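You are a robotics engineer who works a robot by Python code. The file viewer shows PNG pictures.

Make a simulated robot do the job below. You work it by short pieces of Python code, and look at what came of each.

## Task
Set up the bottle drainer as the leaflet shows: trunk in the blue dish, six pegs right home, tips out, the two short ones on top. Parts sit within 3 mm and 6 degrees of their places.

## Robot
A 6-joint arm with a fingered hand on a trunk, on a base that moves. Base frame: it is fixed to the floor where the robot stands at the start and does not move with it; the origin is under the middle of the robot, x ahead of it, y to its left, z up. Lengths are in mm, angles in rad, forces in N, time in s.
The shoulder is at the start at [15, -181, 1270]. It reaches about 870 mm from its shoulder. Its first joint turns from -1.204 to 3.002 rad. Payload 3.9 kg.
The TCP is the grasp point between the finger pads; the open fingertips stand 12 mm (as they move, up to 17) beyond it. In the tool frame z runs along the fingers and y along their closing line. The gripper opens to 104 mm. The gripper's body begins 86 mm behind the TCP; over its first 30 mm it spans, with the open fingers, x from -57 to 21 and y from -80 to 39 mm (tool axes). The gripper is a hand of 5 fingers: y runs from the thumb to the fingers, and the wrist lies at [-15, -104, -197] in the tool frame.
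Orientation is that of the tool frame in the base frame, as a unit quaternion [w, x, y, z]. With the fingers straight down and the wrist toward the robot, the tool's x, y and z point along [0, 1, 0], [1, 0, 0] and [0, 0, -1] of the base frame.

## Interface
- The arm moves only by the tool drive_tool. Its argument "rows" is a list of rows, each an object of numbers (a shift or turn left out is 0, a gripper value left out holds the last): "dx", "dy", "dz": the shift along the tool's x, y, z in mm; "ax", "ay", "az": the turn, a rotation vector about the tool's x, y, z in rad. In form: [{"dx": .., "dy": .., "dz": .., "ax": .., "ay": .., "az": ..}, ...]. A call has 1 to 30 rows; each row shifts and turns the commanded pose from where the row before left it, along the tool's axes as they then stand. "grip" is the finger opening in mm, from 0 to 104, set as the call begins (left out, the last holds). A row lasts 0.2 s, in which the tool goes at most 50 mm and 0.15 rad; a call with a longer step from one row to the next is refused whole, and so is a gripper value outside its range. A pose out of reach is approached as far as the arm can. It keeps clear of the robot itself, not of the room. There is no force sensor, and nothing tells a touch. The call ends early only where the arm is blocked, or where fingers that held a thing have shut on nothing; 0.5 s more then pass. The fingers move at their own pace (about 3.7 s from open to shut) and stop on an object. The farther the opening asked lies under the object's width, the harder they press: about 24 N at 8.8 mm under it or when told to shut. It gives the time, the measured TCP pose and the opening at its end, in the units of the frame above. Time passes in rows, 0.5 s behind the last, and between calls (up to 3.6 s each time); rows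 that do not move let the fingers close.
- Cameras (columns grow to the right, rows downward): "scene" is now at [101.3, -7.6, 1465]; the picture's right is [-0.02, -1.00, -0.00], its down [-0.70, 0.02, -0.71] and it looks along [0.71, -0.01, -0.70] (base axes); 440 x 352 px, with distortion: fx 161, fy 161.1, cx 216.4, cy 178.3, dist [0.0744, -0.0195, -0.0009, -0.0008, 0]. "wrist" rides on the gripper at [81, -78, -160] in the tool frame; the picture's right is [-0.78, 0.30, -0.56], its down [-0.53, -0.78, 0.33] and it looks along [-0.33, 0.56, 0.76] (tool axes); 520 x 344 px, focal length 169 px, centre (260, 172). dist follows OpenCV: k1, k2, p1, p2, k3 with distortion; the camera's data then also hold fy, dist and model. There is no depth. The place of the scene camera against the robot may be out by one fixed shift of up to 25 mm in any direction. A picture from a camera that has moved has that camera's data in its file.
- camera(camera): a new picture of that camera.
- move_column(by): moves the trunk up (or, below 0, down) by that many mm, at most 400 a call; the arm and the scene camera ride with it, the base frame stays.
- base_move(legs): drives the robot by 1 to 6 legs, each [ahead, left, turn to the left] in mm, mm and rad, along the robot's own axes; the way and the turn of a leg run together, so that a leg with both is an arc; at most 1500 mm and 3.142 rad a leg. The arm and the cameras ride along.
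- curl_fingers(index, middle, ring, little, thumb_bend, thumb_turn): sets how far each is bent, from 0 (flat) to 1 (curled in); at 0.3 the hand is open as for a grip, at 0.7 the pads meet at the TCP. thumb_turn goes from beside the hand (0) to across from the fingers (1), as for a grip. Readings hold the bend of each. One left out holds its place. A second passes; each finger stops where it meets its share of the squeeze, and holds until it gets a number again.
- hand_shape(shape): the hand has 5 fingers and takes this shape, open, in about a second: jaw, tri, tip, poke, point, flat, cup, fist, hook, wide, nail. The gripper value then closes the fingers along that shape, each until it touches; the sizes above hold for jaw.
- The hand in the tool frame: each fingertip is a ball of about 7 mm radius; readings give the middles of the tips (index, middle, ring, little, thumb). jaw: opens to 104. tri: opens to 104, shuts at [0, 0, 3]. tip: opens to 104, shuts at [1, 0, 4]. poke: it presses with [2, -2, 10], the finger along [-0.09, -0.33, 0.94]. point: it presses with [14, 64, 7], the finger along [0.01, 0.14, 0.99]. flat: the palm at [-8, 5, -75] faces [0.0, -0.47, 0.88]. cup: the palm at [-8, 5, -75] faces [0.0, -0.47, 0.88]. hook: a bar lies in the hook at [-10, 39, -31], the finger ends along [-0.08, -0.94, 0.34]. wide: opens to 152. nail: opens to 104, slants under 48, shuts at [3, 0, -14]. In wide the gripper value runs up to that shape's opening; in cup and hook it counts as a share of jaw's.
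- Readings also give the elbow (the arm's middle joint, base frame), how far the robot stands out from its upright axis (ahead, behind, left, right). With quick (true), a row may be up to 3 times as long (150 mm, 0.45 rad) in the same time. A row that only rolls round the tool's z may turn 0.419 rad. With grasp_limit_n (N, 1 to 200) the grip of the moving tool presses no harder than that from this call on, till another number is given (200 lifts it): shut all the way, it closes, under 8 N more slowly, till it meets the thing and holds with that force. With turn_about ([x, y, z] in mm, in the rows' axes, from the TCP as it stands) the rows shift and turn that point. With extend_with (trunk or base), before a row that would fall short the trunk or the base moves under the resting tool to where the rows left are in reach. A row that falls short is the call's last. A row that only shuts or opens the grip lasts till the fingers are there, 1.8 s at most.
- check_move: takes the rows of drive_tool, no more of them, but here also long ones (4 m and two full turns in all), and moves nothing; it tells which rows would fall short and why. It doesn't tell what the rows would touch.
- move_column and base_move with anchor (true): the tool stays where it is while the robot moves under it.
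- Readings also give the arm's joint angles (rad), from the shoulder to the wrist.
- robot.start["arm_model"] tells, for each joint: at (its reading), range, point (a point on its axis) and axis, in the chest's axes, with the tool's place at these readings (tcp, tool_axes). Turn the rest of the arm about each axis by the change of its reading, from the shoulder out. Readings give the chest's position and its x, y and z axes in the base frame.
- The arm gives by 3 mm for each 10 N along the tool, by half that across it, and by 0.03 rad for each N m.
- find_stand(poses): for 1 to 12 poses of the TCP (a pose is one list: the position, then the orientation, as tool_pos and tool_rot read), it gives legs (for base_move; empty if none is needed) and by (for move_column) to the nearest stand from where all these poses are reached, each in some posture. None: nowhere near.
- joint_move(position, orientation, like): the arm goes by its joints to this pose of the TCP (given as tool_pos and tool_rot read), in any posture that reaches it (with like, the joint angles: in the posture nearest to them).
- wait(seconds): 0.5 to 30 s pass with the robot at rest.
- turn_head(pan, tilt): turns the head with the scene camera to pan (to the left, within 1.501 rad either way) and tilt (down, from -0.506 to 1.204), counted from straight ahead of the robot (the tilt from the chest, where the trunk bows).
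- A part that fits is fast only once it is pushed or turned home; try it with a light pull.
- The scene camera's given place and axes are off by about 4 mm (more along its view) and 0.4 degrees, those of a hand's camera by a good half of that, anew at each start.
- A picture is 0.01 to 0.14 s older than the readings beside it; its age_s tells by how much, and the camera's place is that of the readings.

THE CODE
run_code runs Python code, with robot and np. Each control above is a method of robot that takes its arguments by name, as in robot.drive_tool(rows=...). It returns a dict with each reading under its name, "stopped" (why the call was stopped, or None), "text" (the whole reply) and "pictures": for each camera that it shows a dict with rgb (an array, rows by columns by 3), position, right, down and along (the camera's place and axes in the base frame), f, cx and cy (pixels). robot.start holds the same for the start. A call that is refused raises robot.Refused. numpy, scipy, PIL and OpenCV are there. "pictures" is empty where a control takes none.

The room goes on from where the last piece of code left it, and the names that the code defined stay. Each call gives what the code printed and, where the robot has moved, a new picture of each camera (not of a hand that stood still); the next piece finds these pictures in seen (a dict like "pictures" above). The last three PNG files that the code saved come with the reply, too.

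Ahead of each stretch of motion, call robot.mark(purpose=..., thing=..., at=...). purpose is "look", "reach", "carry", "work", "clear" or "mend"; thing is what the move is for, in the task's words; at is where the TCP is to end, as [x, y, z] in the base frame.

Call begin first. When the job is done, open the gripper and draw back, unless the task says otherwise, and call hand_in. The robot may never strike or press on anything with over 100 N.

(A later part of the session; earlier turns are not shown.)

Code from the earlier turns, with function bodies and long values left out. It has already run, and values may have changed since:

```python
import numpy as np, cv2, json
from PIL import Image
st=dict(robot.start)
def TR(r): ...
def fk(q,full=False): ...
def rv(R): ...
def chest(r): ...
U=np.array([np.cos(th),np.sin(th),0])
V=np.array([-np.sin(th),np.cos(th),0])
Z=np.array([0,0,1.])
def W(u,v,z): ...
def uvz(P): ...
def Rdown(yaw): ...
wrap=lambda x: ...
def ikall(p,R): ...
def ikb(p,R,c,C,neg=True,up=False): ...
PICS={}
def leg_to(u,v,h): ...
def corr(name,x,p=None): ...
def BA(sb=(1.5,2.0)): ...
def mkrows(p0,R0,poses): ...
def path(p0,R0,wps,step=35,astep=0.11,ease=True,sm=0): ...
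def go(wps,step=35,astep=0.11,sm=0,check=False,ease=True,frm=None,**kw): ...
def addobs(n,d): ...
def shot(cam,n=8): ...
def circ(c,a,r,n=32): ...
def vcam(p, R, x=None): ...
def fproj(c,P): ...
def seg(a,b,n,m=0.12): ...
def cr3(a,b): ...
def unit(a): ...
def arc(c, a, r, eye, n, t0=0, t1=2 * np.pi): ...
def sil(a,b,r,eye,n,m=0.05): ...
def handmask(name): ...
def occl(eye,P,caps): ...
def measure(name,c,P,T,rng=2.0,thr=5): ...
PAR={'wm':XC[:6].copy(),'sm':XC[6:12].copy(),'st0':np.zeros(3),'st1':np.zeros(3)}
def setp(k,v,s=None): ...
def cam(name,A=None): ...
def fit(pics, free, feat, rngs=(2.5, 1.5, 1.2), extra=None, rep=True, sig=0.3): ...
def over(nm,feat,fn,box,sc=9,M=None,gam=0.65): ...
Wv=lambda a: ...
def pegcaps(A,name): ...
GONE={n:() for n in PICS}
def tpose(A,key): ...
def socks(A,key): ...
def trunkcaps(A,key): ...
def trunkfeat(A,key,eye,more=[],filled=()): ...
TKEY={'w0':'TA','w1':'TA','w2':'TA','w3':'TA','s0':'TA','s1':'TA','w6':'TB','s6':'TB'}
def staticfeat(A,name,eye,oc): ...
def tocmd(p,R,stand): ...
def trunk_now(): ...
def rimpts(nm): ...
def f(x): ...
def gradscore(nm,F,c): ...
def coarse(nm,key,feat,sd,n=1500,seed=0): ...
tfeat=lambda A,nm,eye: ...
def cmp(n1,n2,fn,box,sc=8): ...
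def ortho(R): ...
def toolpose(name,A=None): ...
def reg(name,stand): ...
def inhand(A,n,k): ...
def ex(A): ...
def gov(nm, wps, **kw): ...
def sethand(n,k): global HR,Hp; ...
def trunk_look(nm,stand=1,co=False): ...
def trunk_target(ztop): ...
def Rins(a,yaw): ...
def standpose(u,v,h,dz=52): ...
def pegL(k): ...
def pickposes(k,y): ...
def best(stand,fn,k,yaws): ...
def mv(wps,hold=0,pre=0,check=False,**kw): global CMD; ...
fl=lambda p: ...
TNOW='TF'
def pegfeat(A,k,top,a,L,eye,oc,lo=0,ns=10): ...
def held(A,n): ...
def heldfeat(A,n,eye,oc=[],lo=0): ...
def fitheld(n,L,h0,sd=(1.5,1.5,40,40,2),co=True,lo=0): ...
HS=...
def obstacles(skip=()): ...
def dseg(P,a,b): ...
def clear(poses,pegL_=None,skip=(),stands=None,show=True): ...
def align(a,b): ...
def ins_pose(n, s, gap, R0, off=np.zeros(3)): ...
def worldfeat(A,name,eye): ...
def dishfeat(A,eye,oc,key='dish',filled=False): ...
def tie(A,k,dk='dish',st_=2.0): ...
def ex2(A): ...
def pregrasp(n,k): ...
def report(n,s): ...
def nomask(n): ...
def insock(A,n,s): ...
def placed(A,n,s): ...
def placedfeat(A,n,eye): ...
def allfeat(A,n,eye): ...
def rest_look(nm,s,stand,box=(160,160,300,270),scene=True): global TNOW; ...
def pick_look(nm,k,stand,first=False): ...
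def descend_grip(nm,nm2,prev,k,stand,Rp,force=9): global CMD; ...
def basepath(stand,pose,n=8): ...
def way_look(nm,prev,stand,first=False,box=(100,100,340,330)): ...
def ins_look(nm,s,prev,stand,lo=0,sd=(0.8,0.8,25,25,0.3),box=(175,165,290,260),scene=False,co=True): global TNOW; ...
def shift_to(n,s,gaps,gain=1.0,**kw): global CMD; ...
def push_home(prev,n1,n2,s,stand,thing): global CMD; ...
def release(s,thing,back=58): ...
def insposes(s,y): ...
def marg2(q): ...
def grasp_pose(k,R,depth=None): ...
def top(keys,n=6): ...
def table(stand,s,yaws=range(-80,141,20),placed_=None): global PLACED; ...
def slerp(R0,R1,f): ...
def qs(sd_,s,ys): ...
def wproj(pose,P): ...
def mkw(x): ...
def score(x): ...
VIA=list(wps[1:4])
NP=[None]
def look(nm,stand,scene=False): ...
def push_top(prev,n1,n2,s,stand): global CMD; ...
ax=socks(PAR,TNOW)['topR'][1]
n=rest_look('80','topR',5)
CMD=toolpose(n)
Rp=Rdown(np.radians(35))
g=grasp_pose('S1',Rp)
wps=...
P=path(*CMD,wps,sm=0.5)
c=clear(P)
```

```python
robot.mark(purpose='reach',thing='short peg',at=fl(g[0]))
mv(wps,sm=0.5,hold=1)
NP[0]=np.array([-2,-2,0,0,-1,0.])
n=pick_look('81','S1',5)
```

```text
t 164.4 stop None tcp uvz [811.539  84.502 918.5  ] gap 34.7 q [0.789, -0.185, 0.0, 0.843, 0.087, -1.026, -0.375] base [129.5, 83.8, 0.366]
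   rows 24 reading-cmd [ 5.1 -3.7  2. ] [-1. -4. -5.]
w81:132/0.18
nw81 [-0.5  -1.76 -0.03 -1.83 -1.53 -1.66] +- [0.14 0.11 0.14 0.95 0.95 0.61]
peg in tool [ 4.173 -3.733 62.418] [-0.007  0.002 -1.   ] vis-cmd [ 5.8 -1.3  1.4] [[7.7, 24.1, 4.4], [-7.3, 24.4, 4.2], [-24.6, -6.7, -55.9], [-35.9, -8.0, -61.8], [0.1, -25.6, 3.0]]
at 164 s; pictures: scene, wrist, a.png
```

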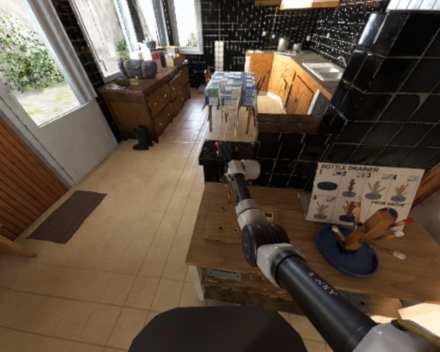

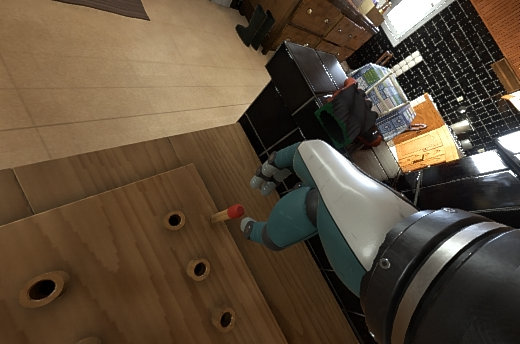

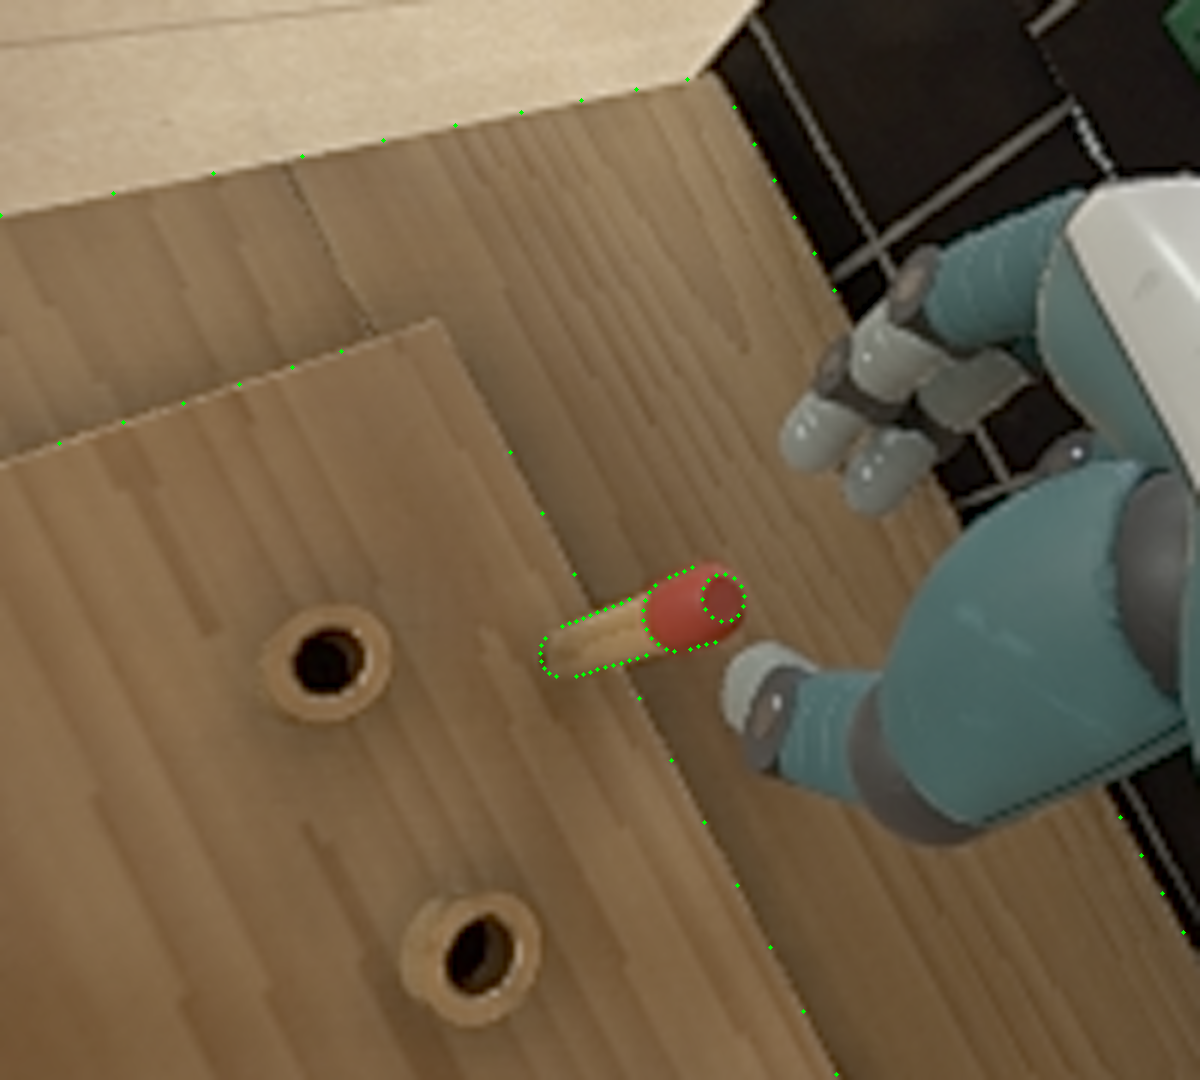

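```python
NP[0]=PAR['nw81'].copy()
n=descend_grip('82','83','w81','S1',5,Rp,force=11)
d0=pregrasp(n,'S1');GONE_NOW=('L4','L1','L3','L2','S2','S1');GONE[n]=GONE_NOW
M=fitheld(n,pegL('S1'),[-1,0.4,0,0,d0],sd=(2,2,30,30,0.4),lo=0);over(n,allfeat,'a.png',(190,160,300,250),10)
```

```text
t 165.8 stop None tcp uvz [804.158  88.35  856.4  ] gap 27.4 q [0.826, -0.176, 0.0, 0.579, 0.126, -0.803, -0.419] base [129.5, 83.8, 0.366]
   rows 5 reading-cmd [-2.3  0.1 -2.1] [-1. -2.  4.]
w82:77/0.16
nw82 [ 1.05 -2.41 -0.26 -3.5  -2.46 -2.22] +- [0.12 0.09 0.16 1.   1.23 0.57]
peg in tool [-1.994  0.449  1.455] [-0.007  0.    -1.   ] vis-cmd [-0.9  1.1 -1.6] [[8.1, 20.1, 4.4], [-8.9, 20.5, 3.4], [-24.1, -7.1, -54.8], [-37.0, -8.4, -61.6], [-0.4, -21.0, 3.4]]
t 166.4 stop None tcp uvz [804.193  87.017 855.4  ] gap 27.4 q [0.827, -0.175, 0.0, 0.578, 0.131, -0.803, -0.422] base [129.5, 83.8, 0.366]
   rows 1 reading-cmd [-2.3 -1.2 -1.6] [ 3.  3. -0.]
t 168.4 stop None tcp uvz [804.193  87.017 855.5  ] gap 6.8 q [0.827, -0.175, 0.0, 0.578, 0.131, -0.803, -0.422] base [129.5, 83.8, 0.366]
w83:64/0.21
nw83 [-1.31 -1.64 -0.94 -1.99 -2.77  0.73] +- [0.15 0.12 0.18 1.06 1.39 0.68]
peg in tool [-0.897  1.143  0.823] [-0.006  0.    -1.   ] vis-cmd [-0.8 -0.2 -0.6] [[7.9, 5.5, 3.5], [-7.9, 8.7, 3.6], [-24.5, -7.3, -60.5], [-36.7, -7.9, -65.7], [0.4, -13.1, 2.8]]
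pre-grasp top in tool [ -1.075   1.152 -29.176] [-0.006  0.    -1.   ]
w83:46/0.14
hw83 [-1.89 -0.38 43.2   8.97 33.28] +- [0.23 0.22 4.13 3.84 0.39]
end in tool [ 0.71   0.16  64.278]
at 168 s; pictures: scene, wrist, a.png
```

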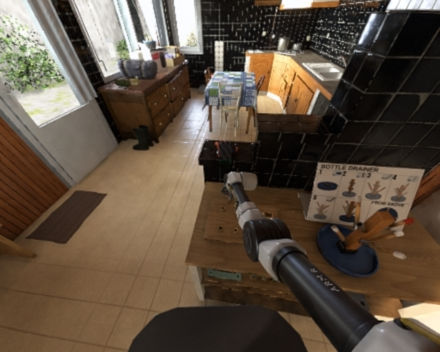

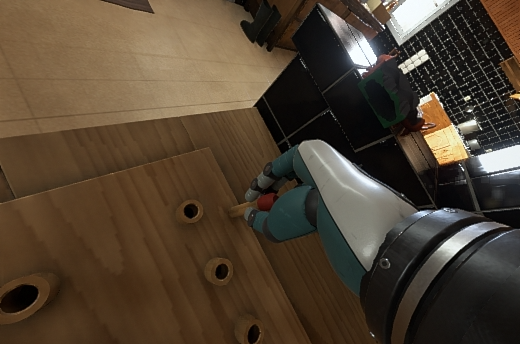

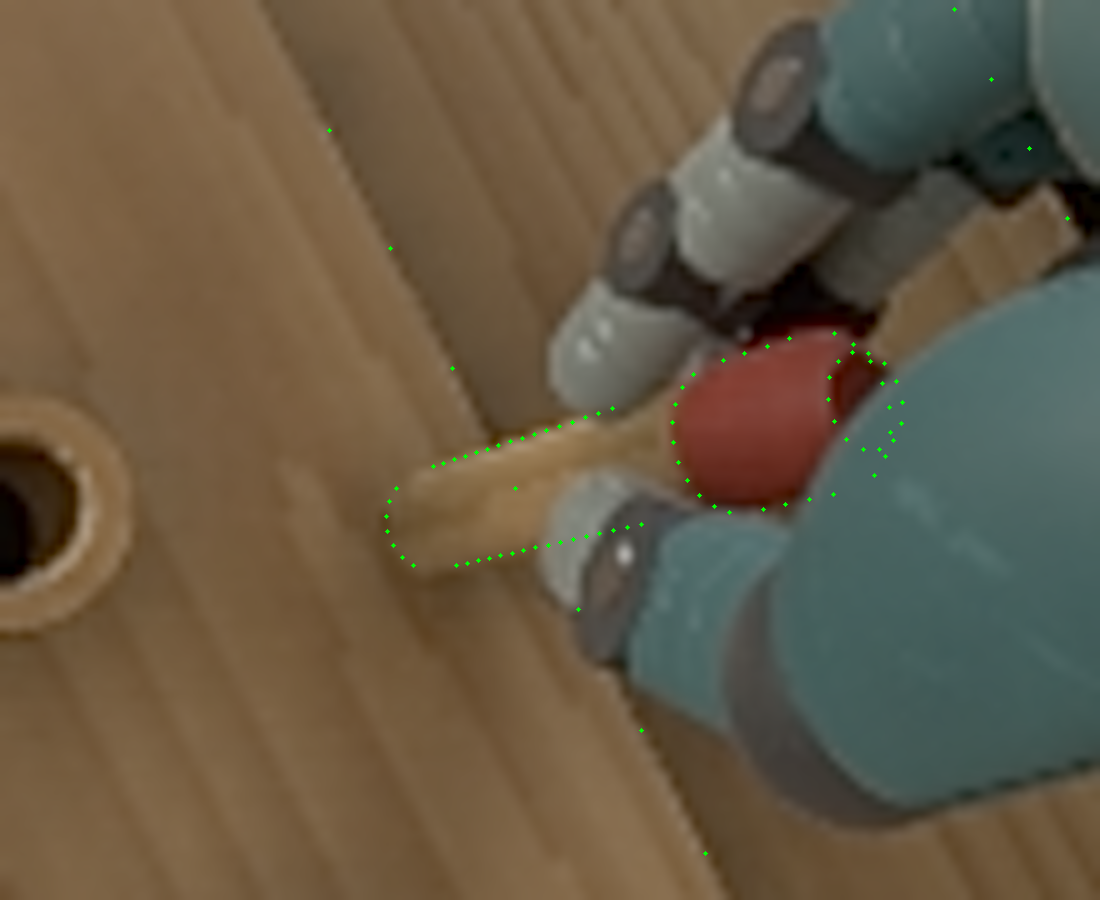

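```python
CMD=toolpose('w83');TKEY['w83']=TNOW;m,ax=socks(PAR,TNOW)['topL'];h83=PAR['hw83'].copy();PAR['hw83']=np.array([-1.9,0,15,-5,h83[4]])
for y in(-60,-50,-40,-30,-20,-10,0,10):
    R0=Rins(ax,np.radians(y));P=[ins_pose('w83','topL',g_,R0) for g_ in(35,14,-34)];print(y,end=' ');clear(P,None,skip=('topL',));print('    ',[None if q is None else q.round(2) for q in [ikb(p,R,*chest(st)) for p,R in P[::2]]])
print(HS[15:19])
```

```text
-60 clear [((15, 2, 16), 'trunk'), ((36, 2, 7), 'plowL'), ((73, 2, 16), 'topR'), ((75, 2, 15), 'pmidF'), ((82, 2, 16), 'ptopR')] margins [0.28 0.29 0.33]
     [array([ 0.12,  0.23,  0.  ,  2.15, -1.06, -1.72,  0.6 ]), array([ 0.04,  0.36,  0.  ,  2.01, -0.92, -1.68,  0.83])]
-50 clear [((15, 2, 16), 'trunk'), ((38, 2, 17), 'plowL'), ((73, 2, 16), 'topR'), ((74, 2, 15), 'pmidF'), ((82, 2, 16), 'ptopR')] margins [0.29 0.31 0.36]
     [array([ 0.08,  0.28,  0.  ,  2.21, -0.93, -1.71,  0.48]), array([-0.01,  0.42,  0.  ,  2.07, -0.81, -1.64,  0.72])]
-40 clear [((17, 2, 16), 'trunk'), ((41, 2, 17), 'plowL'), ((73, 2, 16), 'topR'), ((74, 2, 15), 'pmidF'), ((83, 2, 16), 'ptopR')] margins [0.25 0.29 0.39]
     [array([ 0.04,  0.35,  0.  ,  2.26, -0.78, -1.72,  0.38]), array([-0.05,  0.49,  0.  ,  2.12, -0.67, -1.62,  0.62])]
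-30 clear [((19, 2, 16), 'trunk'), ((44, 2, 17), 'plowL'), ((74, 2, 15), 'pmidF'), ((74, 2, 16), 'topR'), ((83, 2, 17), 'pmidN')] margins [0.21 0.25 0.35]
     [array([ 0.01,  0.44,  0.  ,  2.3 , -0.61, -1.73,  0.3 ]), array([-0.1 ,  0.58,  0.  ,  2.16, -0.52, -1.6 ,  0.54])]
-20 clear [((22, 2, 16), 'trunk'), ((47, 2, 17), 'plowL'), ((75, 2, 15), 'pmidF'), ((75, 2, 16), 'topR'), ((81, 2, 17), 'pmidN')] margins [0.18 0.22 0.33]
     [array([-0.02,  0.55,  0.  ,  2.33, -0.43, -1.75,  0.25]), array([-0.14,  0.68,  0.  ,  2.19, -0.35, -1.57,  0.47])]
-10 clear [((25, 2, 16), 'trunk'), ((51, 2, 17), 'plowL'), ((76, 2, 16), 'pmidF'), ((76, 2, 16), 'topR'), ((79, 2, 17), 'pmidN')] margins [0.16 0.2  0.31]
     [array([-0.04,  0.67,  0.  ,  2.35, -0.23, -1.75,  0.22]), array([-0.18,  0.8 ,  0.  ,  2.2 , -0.18, -1.54,  0.42])]
0 clear [((28, 2, 16), 'trunk'), ((49, 2, 15), 'plowL'), ((75, 2, 16), 'pmidF'), ((77, 2, 16), 'topR'), ((78, 2, 17), 'pmidN')] margins [0.16 0.2  0.31]
     [array([-0.07,  0.8 ,  0.  ,  2.35, -0.03, -1.72,  0.21]), array([-0.21,  0.92,  0.  ,  2.21, -0.01, -1.48,  0.37])]
10 clear [((30, 2, 16), 'trunk'), ((45, 2, 15), 'plowL'), ((75, 2, 16), 'pmidF'), ((77, 2, 17), 'pmidN'), ((78, 2, 16), 'topR')] margins [0.17 0.21 0.32]
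     [array([-0.09,  0.93,  0.  ,  2.34,  0.17, -1.67,  0.18]), array([-0.24,  1.04,  0.  ,  2.2 ,  0.16, -1.41,  0.31])]
[[  9.  20.   4.   8.]
 [ -9.  20.   4.   8.]
 [  0. -21.   2.   8.]]
at 168 s; pictures: none, as the robot has not moved
```

```python
R0=Rins(ax,np.radians(-40));p1=ins_pose('w83','topL',30,R0);p2=ins_pose('w83','topL',14,R0)
wps=[(CMD[0]+Z*65,CMD[1]),(W(735,-90,1015),slerp(CMD[1],p1[1],0.42)),(W(650,-270,1072),slerp(CMD[1],p1[1],0.85)),p1,p2]
P=path(*CMD,wps,sm=0.5);c=clear(P[2:-3],97);assert c[0]>30 and c[1]>0.15
robot.mark(purpose='carry',thing='short peg',at=fl(m+ax*64))
mv(wps,sm=0.5,hold=1)
NP[0]=np.array([-2,-4.5,0,-1,-1,-1.])
g=ins_look('84','topL','w83',5,sd=(1.2,1.2,45,45,0.4),scene=True)
```

```text
clear [((53, 12, 25), 'plowL'), ((60, 0, 25), 'table'), ((79, 12, 25), 'topL'), ((101, 12, 25), 'trunk'), ((121, 12, 25), 'pmidF')] margins [0.27 0.28 0.29 0.3  0.31 0.33 0.35 0.38 0.39 0.34 0.3  0.27 0.25]
t 173.0 stop None tcp uvz [ 617.942 -343.902 1054.7  ] gap 7.0 q [0.068, 0.302, 0.0, 1.887, -0.82, -1.457, 0.606] base [129.5, 83.8, 0.366]
   rows 19 reading-cmd [-2.  -2.3  0.3] [ 7.  9. -6.]
w84:40/0.42
hw84 [ -2.87  -0.9   -6.89 -42.25  33.38] +- [0.22 0.23 3.6  4.23 0.38]
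end in tool [-3.289 -3.441 64.177]
w84:344/0.24
nw84 [-3.18 -4.46  0.91  3.8  -0.21 -1.47] +- [0.29 0.25 0.25 0.89 0.88 1.07]
T84 [ 625.79 -437.48 1055.72    0.45   -2.04   71.6 ] +- [0.25 0.27 0.2  1.2  1.14 1.35]
hw84 [ -2.86  -0.9   -6.44 -41.88  33.39] +- [0.22 0.23 3.59 4.24 0.38]
gap 14.21 lateral (tool xy) [-6.2  -4.71] axis err mrad [-18. -51.] vis-cmd (tool) [-3.1 -1.3  0.2] [13.  1.  0.]
[[9.0, 5.7, 3.3], [-9.5, 8.9, 4.4]] [-0.7, -12.7, 2.6]
at 173 s; pictures: scene, wrist, a.png
```

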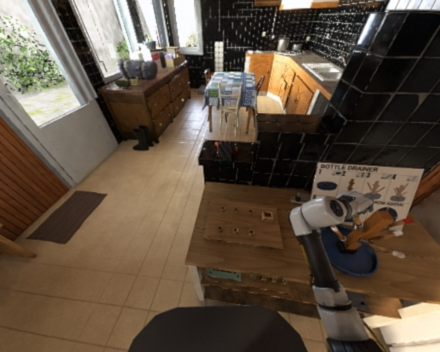

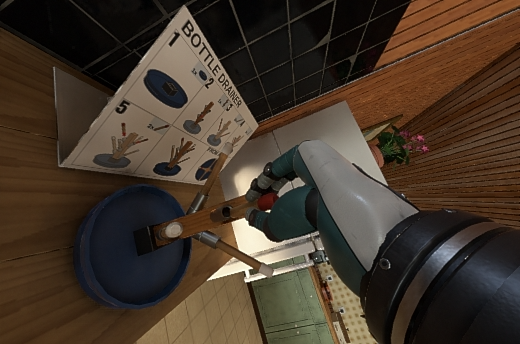

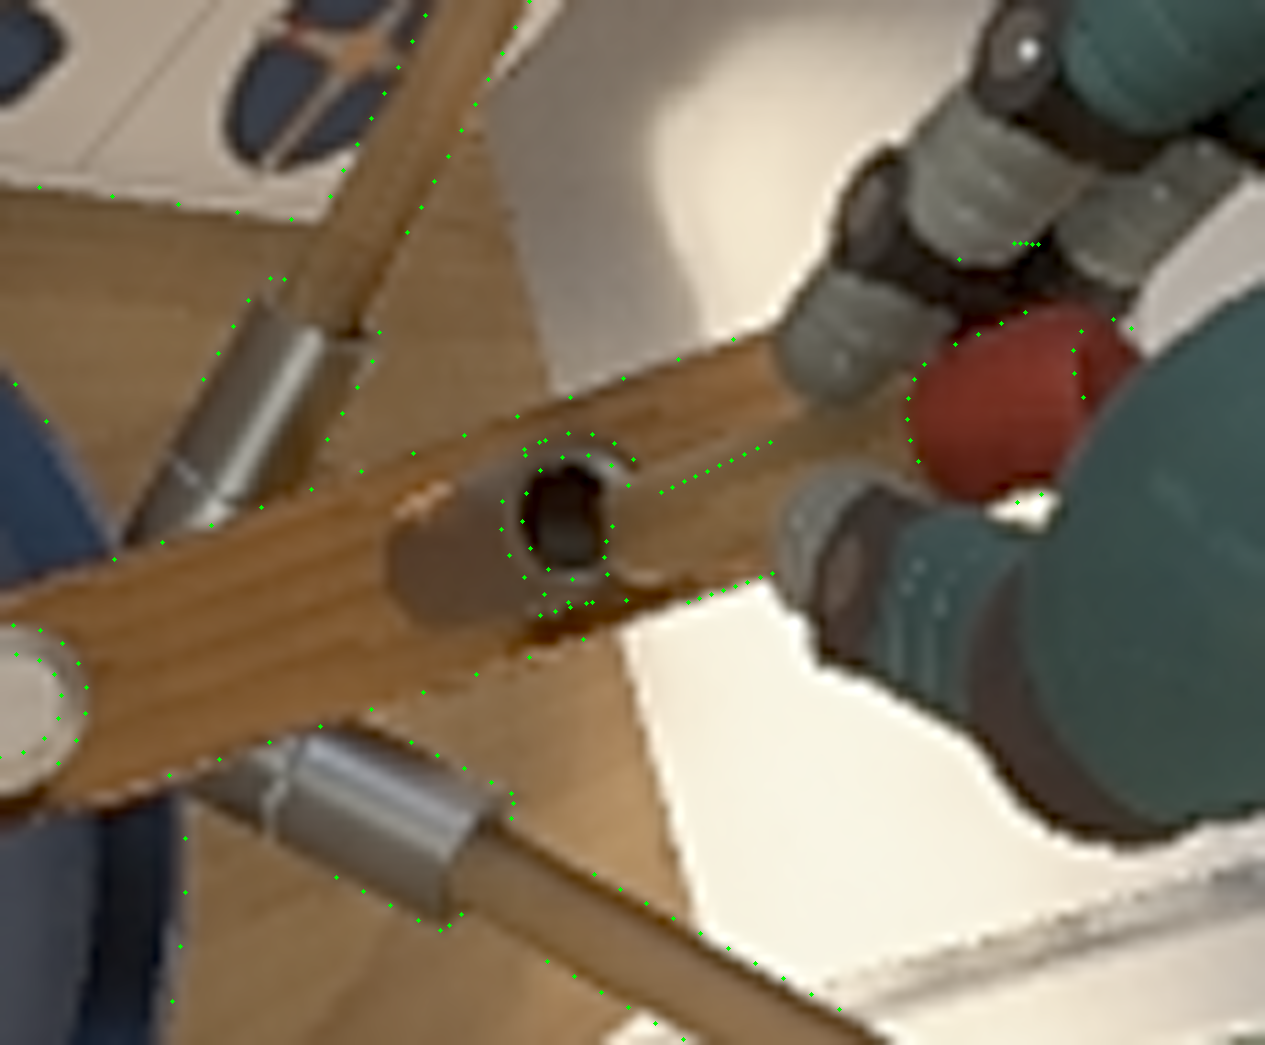

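```python
print(uvz(chest(st)[0]),chest(st)[1].round(3))
def enh(n,fn,box=(215,190,285,230),sc=18,dots=True):
    im=PICS[n]['rgb'][box[1]:box[3],box[0]:box[2]].astype(np.float32);im=cv2.resize(im,None,fx=sc,fy=sc,interpolation=cv2.INTER_CUBIC)
    lo=np.array([35,15,0]);hi=np.array([110,75,50]);o=(np.clip((im-lo)/(hi-lo),0,1)*255).astype(np.uint8).copy()
    if dots:
        c=cam(n);F=heldfeat(PAR,n,c['position'])
        for f in F:
            for p in fproj(c,f[1]): cv2.circle(o,(int((p[0]-box[0]+0.5)*sc),int((p[1]-box[1]+0.5)*sc)),2,(0,255,0),-1)
    Image.fromarray(o).save(fn)
enh('w84','b.png',dots=False); enh('w84','c.png')
```

```text
[ 116.109   49.546 1346.3  ] [[ 0.934 -0.357  0.002]
 [ 0.357  0.934 -0.002]
 [-0.001  0.003  1.   ]]
at 173 s; pictures: b.png, c.png
```

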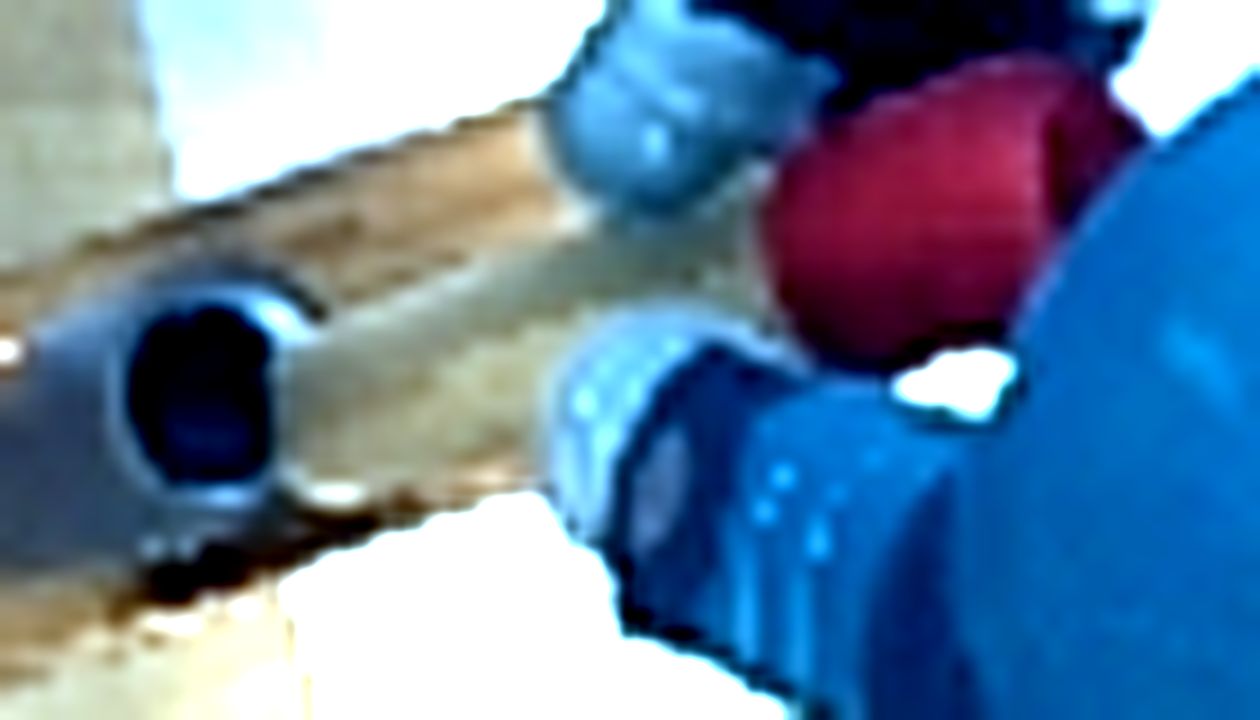

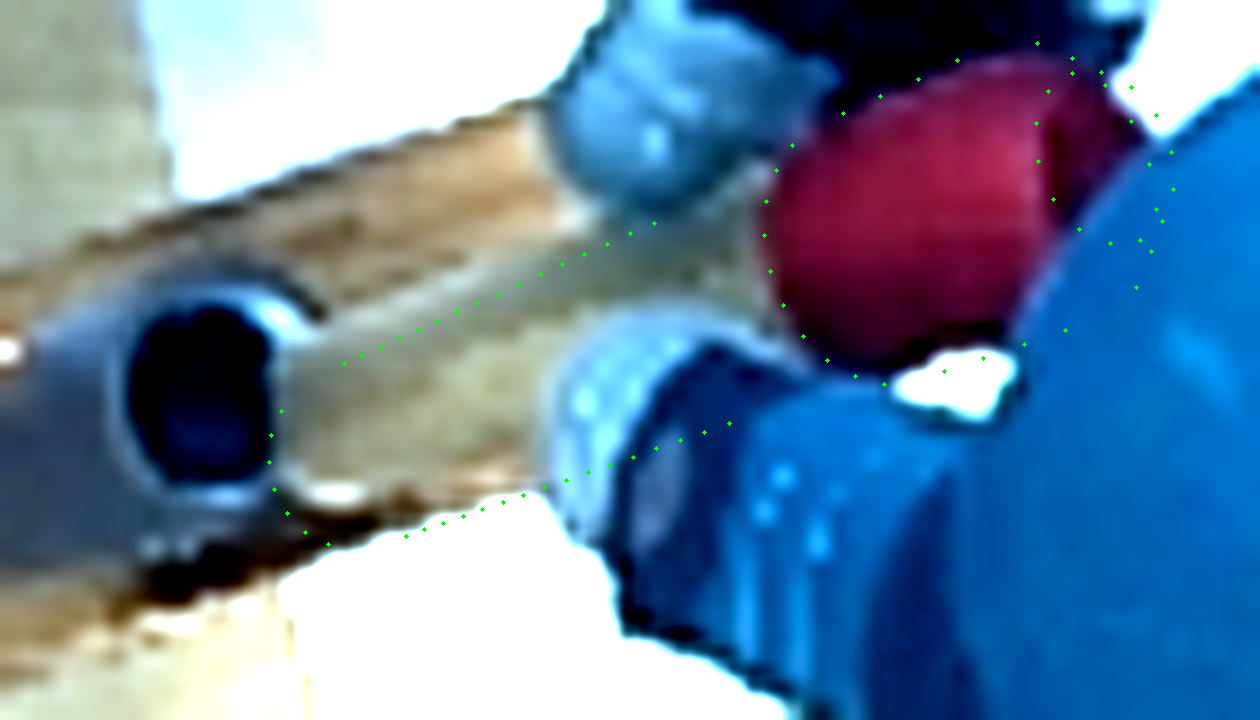

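```python
n='w84';setp('h'+n,[-2.3,-0.4,22,-8,33.3],(0.8,0.8,15,15,0.3));f_=lambda A,nm,eye:heldfeat(A,nm,eye,lo=0)
M=fit([n],['h'+n],f_,rngs=(0.9,0.8,0.8),rep=2)
M=fit([n],['n'+n,'T84','h'+n],allfeat,rngs=(0.9,0.9),extra=lambda A:tie(A,'T84',st_=3),rep=2);report(n,'topL');enh(n,'c.png')
print(ikb(*TR(st),*chest(st)),[q.round(2) for q in ikall(chest(st)[1].T@(TR(st)[0]-chest(st)[0]),chest(st)[1].T@TR(st)[1])]);print(st['text'])
```

```text
w84:44/0.24
hw84 [-2.31 -0.28 24.25 -1.38 33.31] +- [0.18 0.18 3.11 3.16 0.29]
w84:343/0.22
nw84 [-3.17 -4.45  0.93  3.89 -0.15 -1.58] +- [0.29 0.25 0.25 0.87 0.89 1.06]
T84 [ 625.8  -437.48 1055.72    0.23   -1.77   71.66] +- [0.25 0.27 0.2  1.19 1.14 1.34]
hw84 [-2.31 -0.29 24.23 -1.45 33.3 ] +- [0.18 0.18 3.11 3.16 0.29]
gap 14.08 lateral (tool xy) [-3.8  -1.66] axis err mrad [ 13. -10.] vis-cmd (tool) [-3.1 -1.3  0.2] [13.  1.  0.]
[ 0.015  0.413  0.     2.222 -0.727 -1.712  0.458] [array([ 0.01,  0.41,  0.  ,  2.22, -0.73, -1.71,  0.46]), array([ 0.01,  0.41,  0.  ,  2.22,  2.41,  1.71, -2.68]), array([-1.03,  2.47,  0.  ,  2.22,  0.66, -1.58,  2.48]), array([-1.03,  2.47,  0.  ,  2.22, -2.48,  1.58, -0.66])]
time: 173.0
tool_pos: [674.1, -213.8, 1054.7]
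tool_rot: [0.328, 0.809, 0.478, -0.095]
finger_gap: 7.0
shape: tri
bend: [0.7, 0.69, 1.0, 1.0, 0.66, 1.0]
fingertips: [[9.0, 5.7, 3.3], [-9.5, 8.9, 4.4], [-24.9, -3.8, -64.6], [-37.2, -5.9, -71.2], [-0.7, -12.7, 2.6]]
joint angles: [0.068, 0.302, 0.0, 1.887, -0.82, -1.457, 0.606]
elbow: [286.0, -155.4, 1033.4]
joints allow a turn about the tool's z of: [1.396, -2.094]
trunk travel left (down, up): [-449.0, 8.0]
robot x, y, heading: [129.5, 83.8, 0.366]
stands out: [450.0, 300.0, 284.0, 501.0]
chest position: [103.9, 71.7, 1346.3]
chest axes: [[0.9341, 0.3571, -0.0006], [-0.3571, 0.9341, 0.0029], [0.0016, -0.0025, 1.0]]
head pan, tilt: [-0.019, 0.757]
at 173 s; pictures: c.png
```

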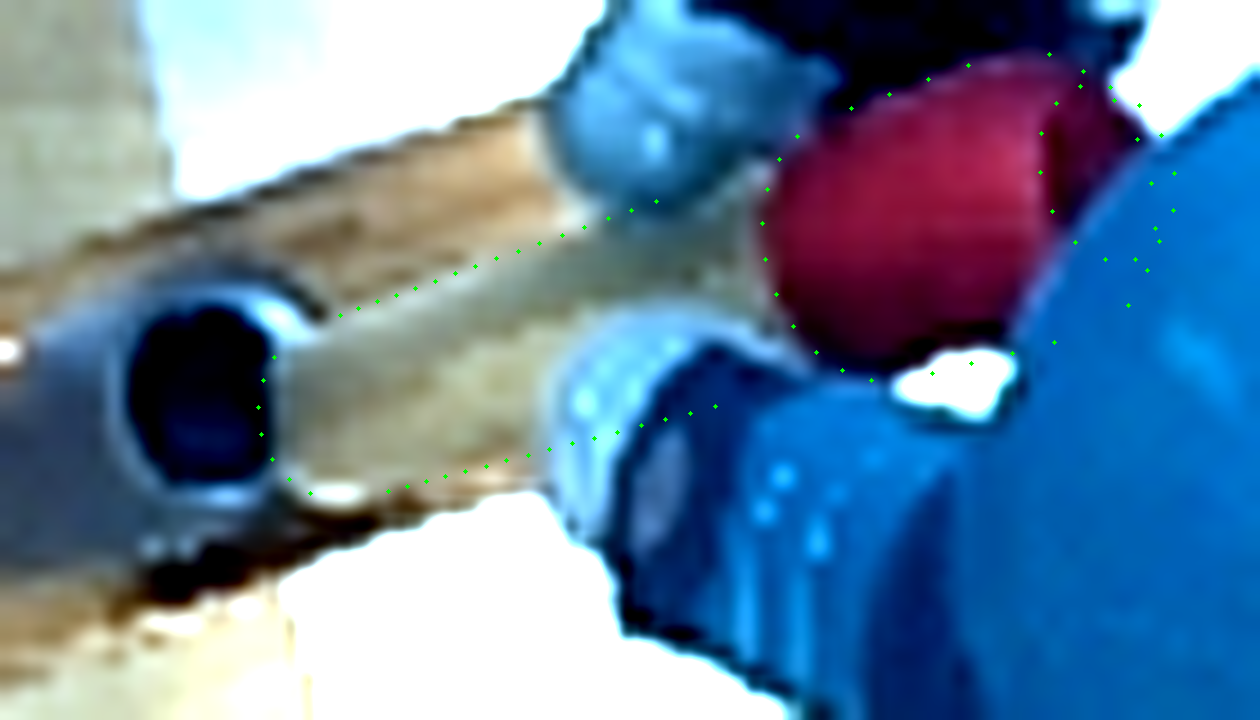

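```python
q=np.array(st['joint angles']);c_,C_=chest(st);o=fk(q,True)
print('fk tcp',C_@o[0]+c_,'reading',st['tool_pos'],'rot err',rv((C_@o[1]).T@TR(st)[1]));print('joints',(o[2]@C_.T+c_).round(),'elbow',st['elbow'])
o2=fk(ikb(*TR(st),c_,C_),True);print('model joints',(o2[2]@C_.T+c_).round())
r=robot.camera(camera='scene');print({k:r[k] for k in r if k not in('pictures','text')});print(r['pictures']['scene']['position'],PICS['s80']['position'],PICS['s84']['position'])
CMD=toolpose('w84');mv([ins_pose('w84','topL',g_,CMD[1]) for g_ in(5,-15,-34)],step=10,check=True)
```

```text
fk tcp [ 673.463 -208.575 1058.654] reading [674.1, -213.8, 1054.7] rot err [ 0.005  0.003 -0.001]
joints [[ 179.  -14. 1347.]
 [ 204.  -79. 1348.]
 [ 287. -153. 1034.]
 [ 381. -116. 1043.]
 [ 546.  -62. 1170.]
 [ 581. -100. 1151.]] elbow [286.0, -155.4, 1033.4]
model joints [[ 179.  -14. 1347.]
 [ 204.  -79. 1348.]
 [ 283. -191. 1045.]
 [ 367. -144. 1078.]
 [ 487.  -75. 1243.]
 [ 522. -114. 1224.]]
{'stopped': None, 'taken': ''}
[ 218.   112.3 1543.8] [ 219.1  109.5 1543.8] [ 218.   112.3 1543.8]
6 every row is in reach
at 173 s; pictures: scene, wrist
```

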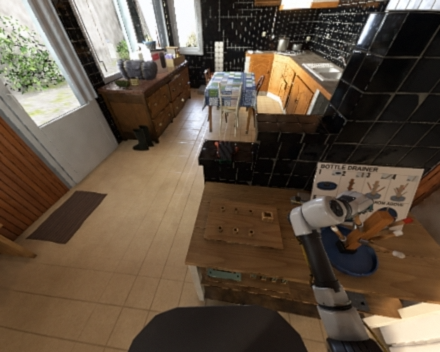

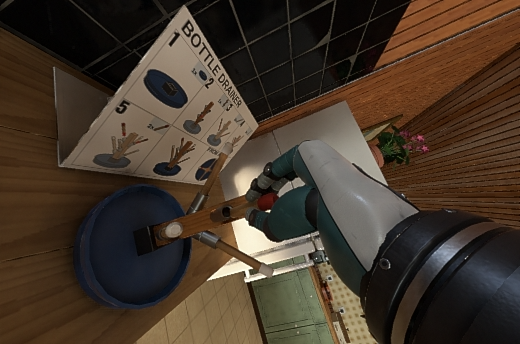

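```python
NP[0]=PAR['nw84']*np.array([1,1,.5,.3,.3,.5])
shift_to('w84','topL',[7,2.5],step=4,ease=False,hold=1)
g=ins_look('85','topL','w84',5,co=False);enh('w85','c.png')
```

```text
t 174.4 stop None tcp uvz [ 623.578 -347.804 1044.5  ] gap 7.0 q [0.065, 0.311, 0.0, 1.847, -0.815, -1.429, 0.639] base [129.5, 83.8, 0.366]
   rows 5 reading-cmd [ 2.3  1.  -0.8] [-2.  2.  1.]
w85:46/0.17
hw85 [-2.19 -0.28 29.23 -6.25 33.34] +- [0.18 0.18 2.82 3.01 0.29]
end in tool [-0.425 -0.657 64.251]
w85:343/0.23
nw85 [-1.76 -3.31  0.58  1.59 -0.3  -2.47] +- [0.28 0.25 0.24 0.91 0.86 1.15]
T85 [ 625.59 -437.32 1055.51   -0.26   -2.67   72.73] +- [0.25 0.28 0.2  1.2  1.09 1.41]
hw85 [-2.19 -0.28 29.23 -6.25 33.34] +- [0.18 0.18 2.82 3.01 0.29]
gap 2.74 lateral (tool xy) [2.49 0.16] axis err mrad [ 17. -15.] vis-cmd (tool) [ 2.1  0.  -0.1] [-2. -0. -1.]
[[9.0, 5.7, 3.3], [-9.5, 8.9, 4.4]] [-0.7, -12.7, 2.6]
at 174 s; pictures: scene, wrist, a.png, c.png
```

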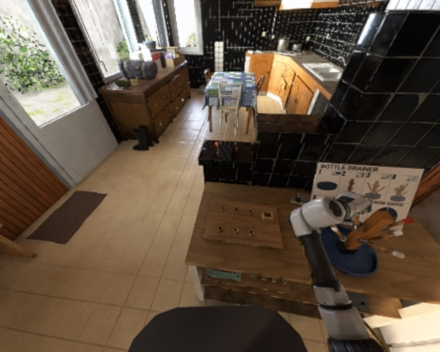

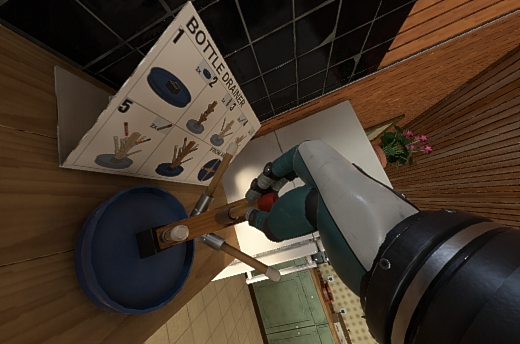

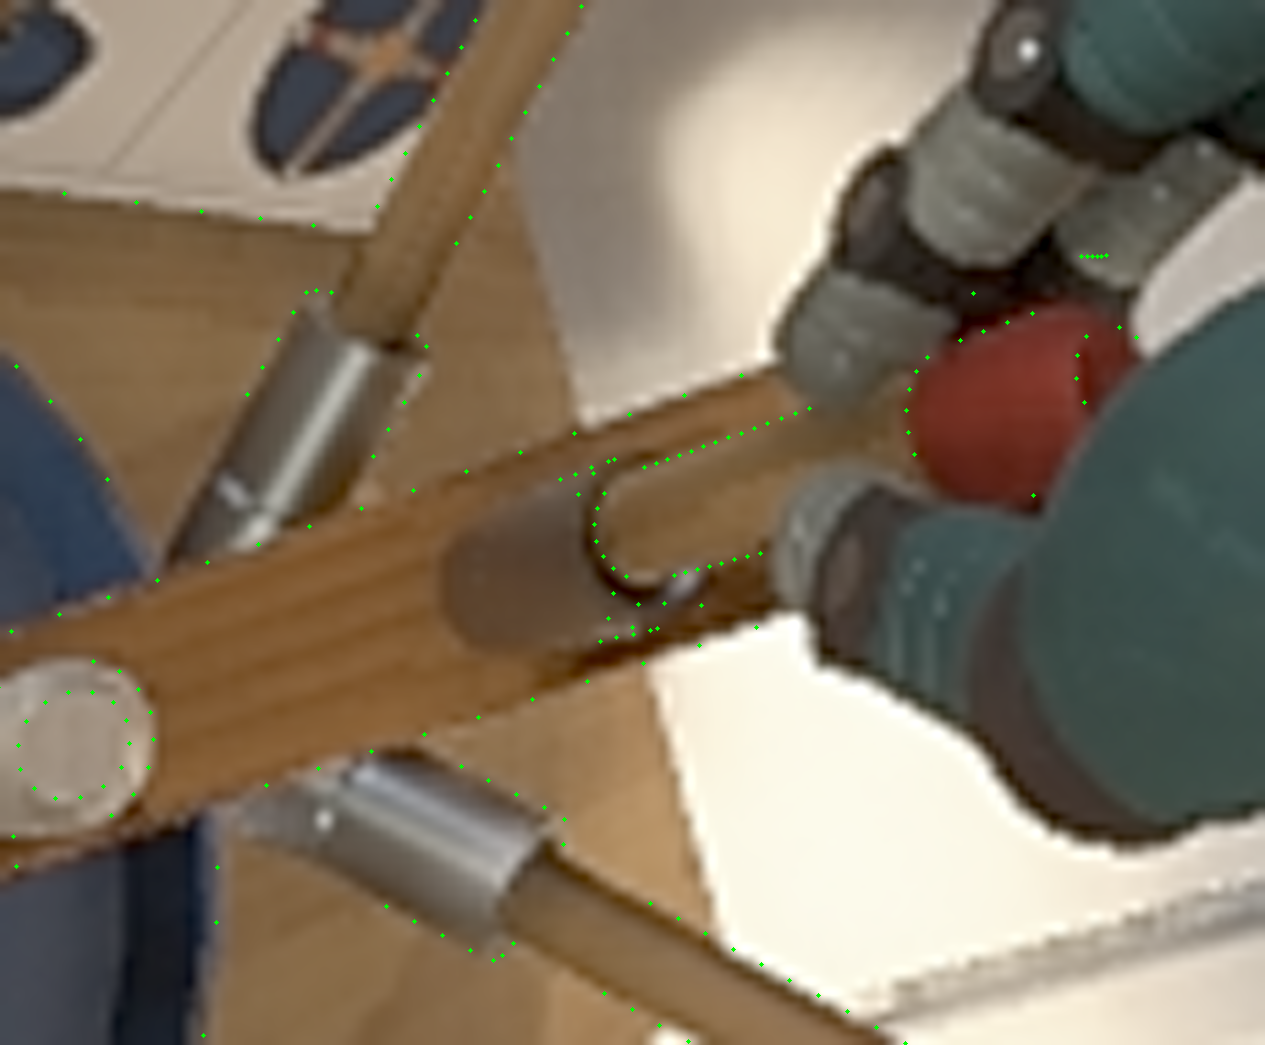

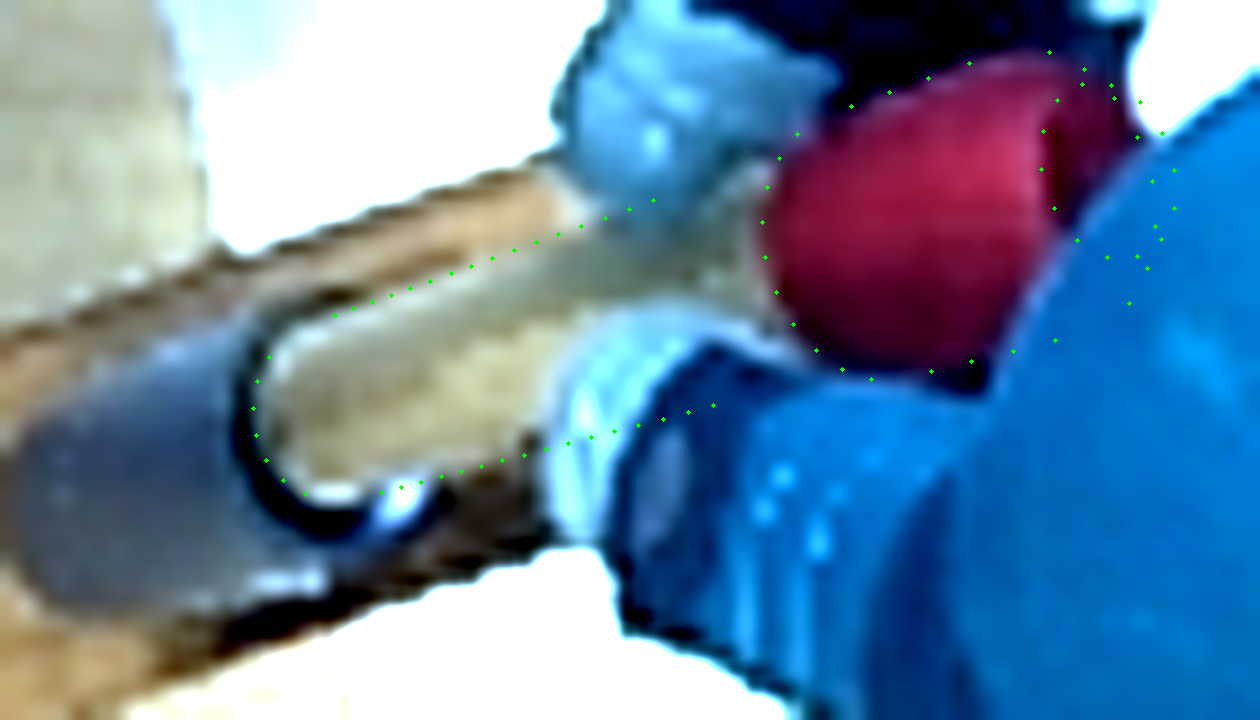

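```python
NP[0]=PAR['nw85'].copy()
shift_to('w85','topL',[1.2],gain=0.85,step=1.5,ease=False,hold=1)
g=ins_look('86','topL','w85',5,co=False);enh('w86','c.png')
```

```text
t 175.2 stop None tcp uvz [ 621.707 -349.974 1043.4  ] gap 7.0 q [0.058, 0.321, 0.0, 1.85, -0.806, -1.431, 0.644] base [129.5, 83.8, 0.366]
   rows 3 reading-cmd [ 0.5 -0.3 -0.7] [1. 2. 1.]
w86:45/0.19
hw86 [-2.18 -0.25 27.56 -5.27 33.4 ] +- [0.18 0.18 2.85 3.   0.29]
end in tool [-0.521 -0.569 64.192]
w86:343/0.23
nw86 [-2.03 -3.62  0.17  1.81 -0.48  0.24] +- [0.27 0.24 0.24 0.87 0.86 1.1 ]
T86 [ 625.6  -437.5  1055.47    0.09   -3.93   73.07] +- [0.25 0.27 0.2  1.17 1.11 1.36]
hw86 [-2.18 -0.25 27.56 -5.26 33.4 ] +- [0.18 0.18 2.85 3.   0.29]
gap 0.93 lateral (tool xy) [ 0.62 -0.03] axis err mrad [ 14. -15.] vis-cmd (tool) [0.3 0.  0.4] [ 1.  0. -1.]
[[9.0, 5.7, 3.3], [-9.5, 8.9, 4.4]] [-0.7, -12.7, 2.6]
at 175 s; pictures: scene, wrist, a.png, c.png
```

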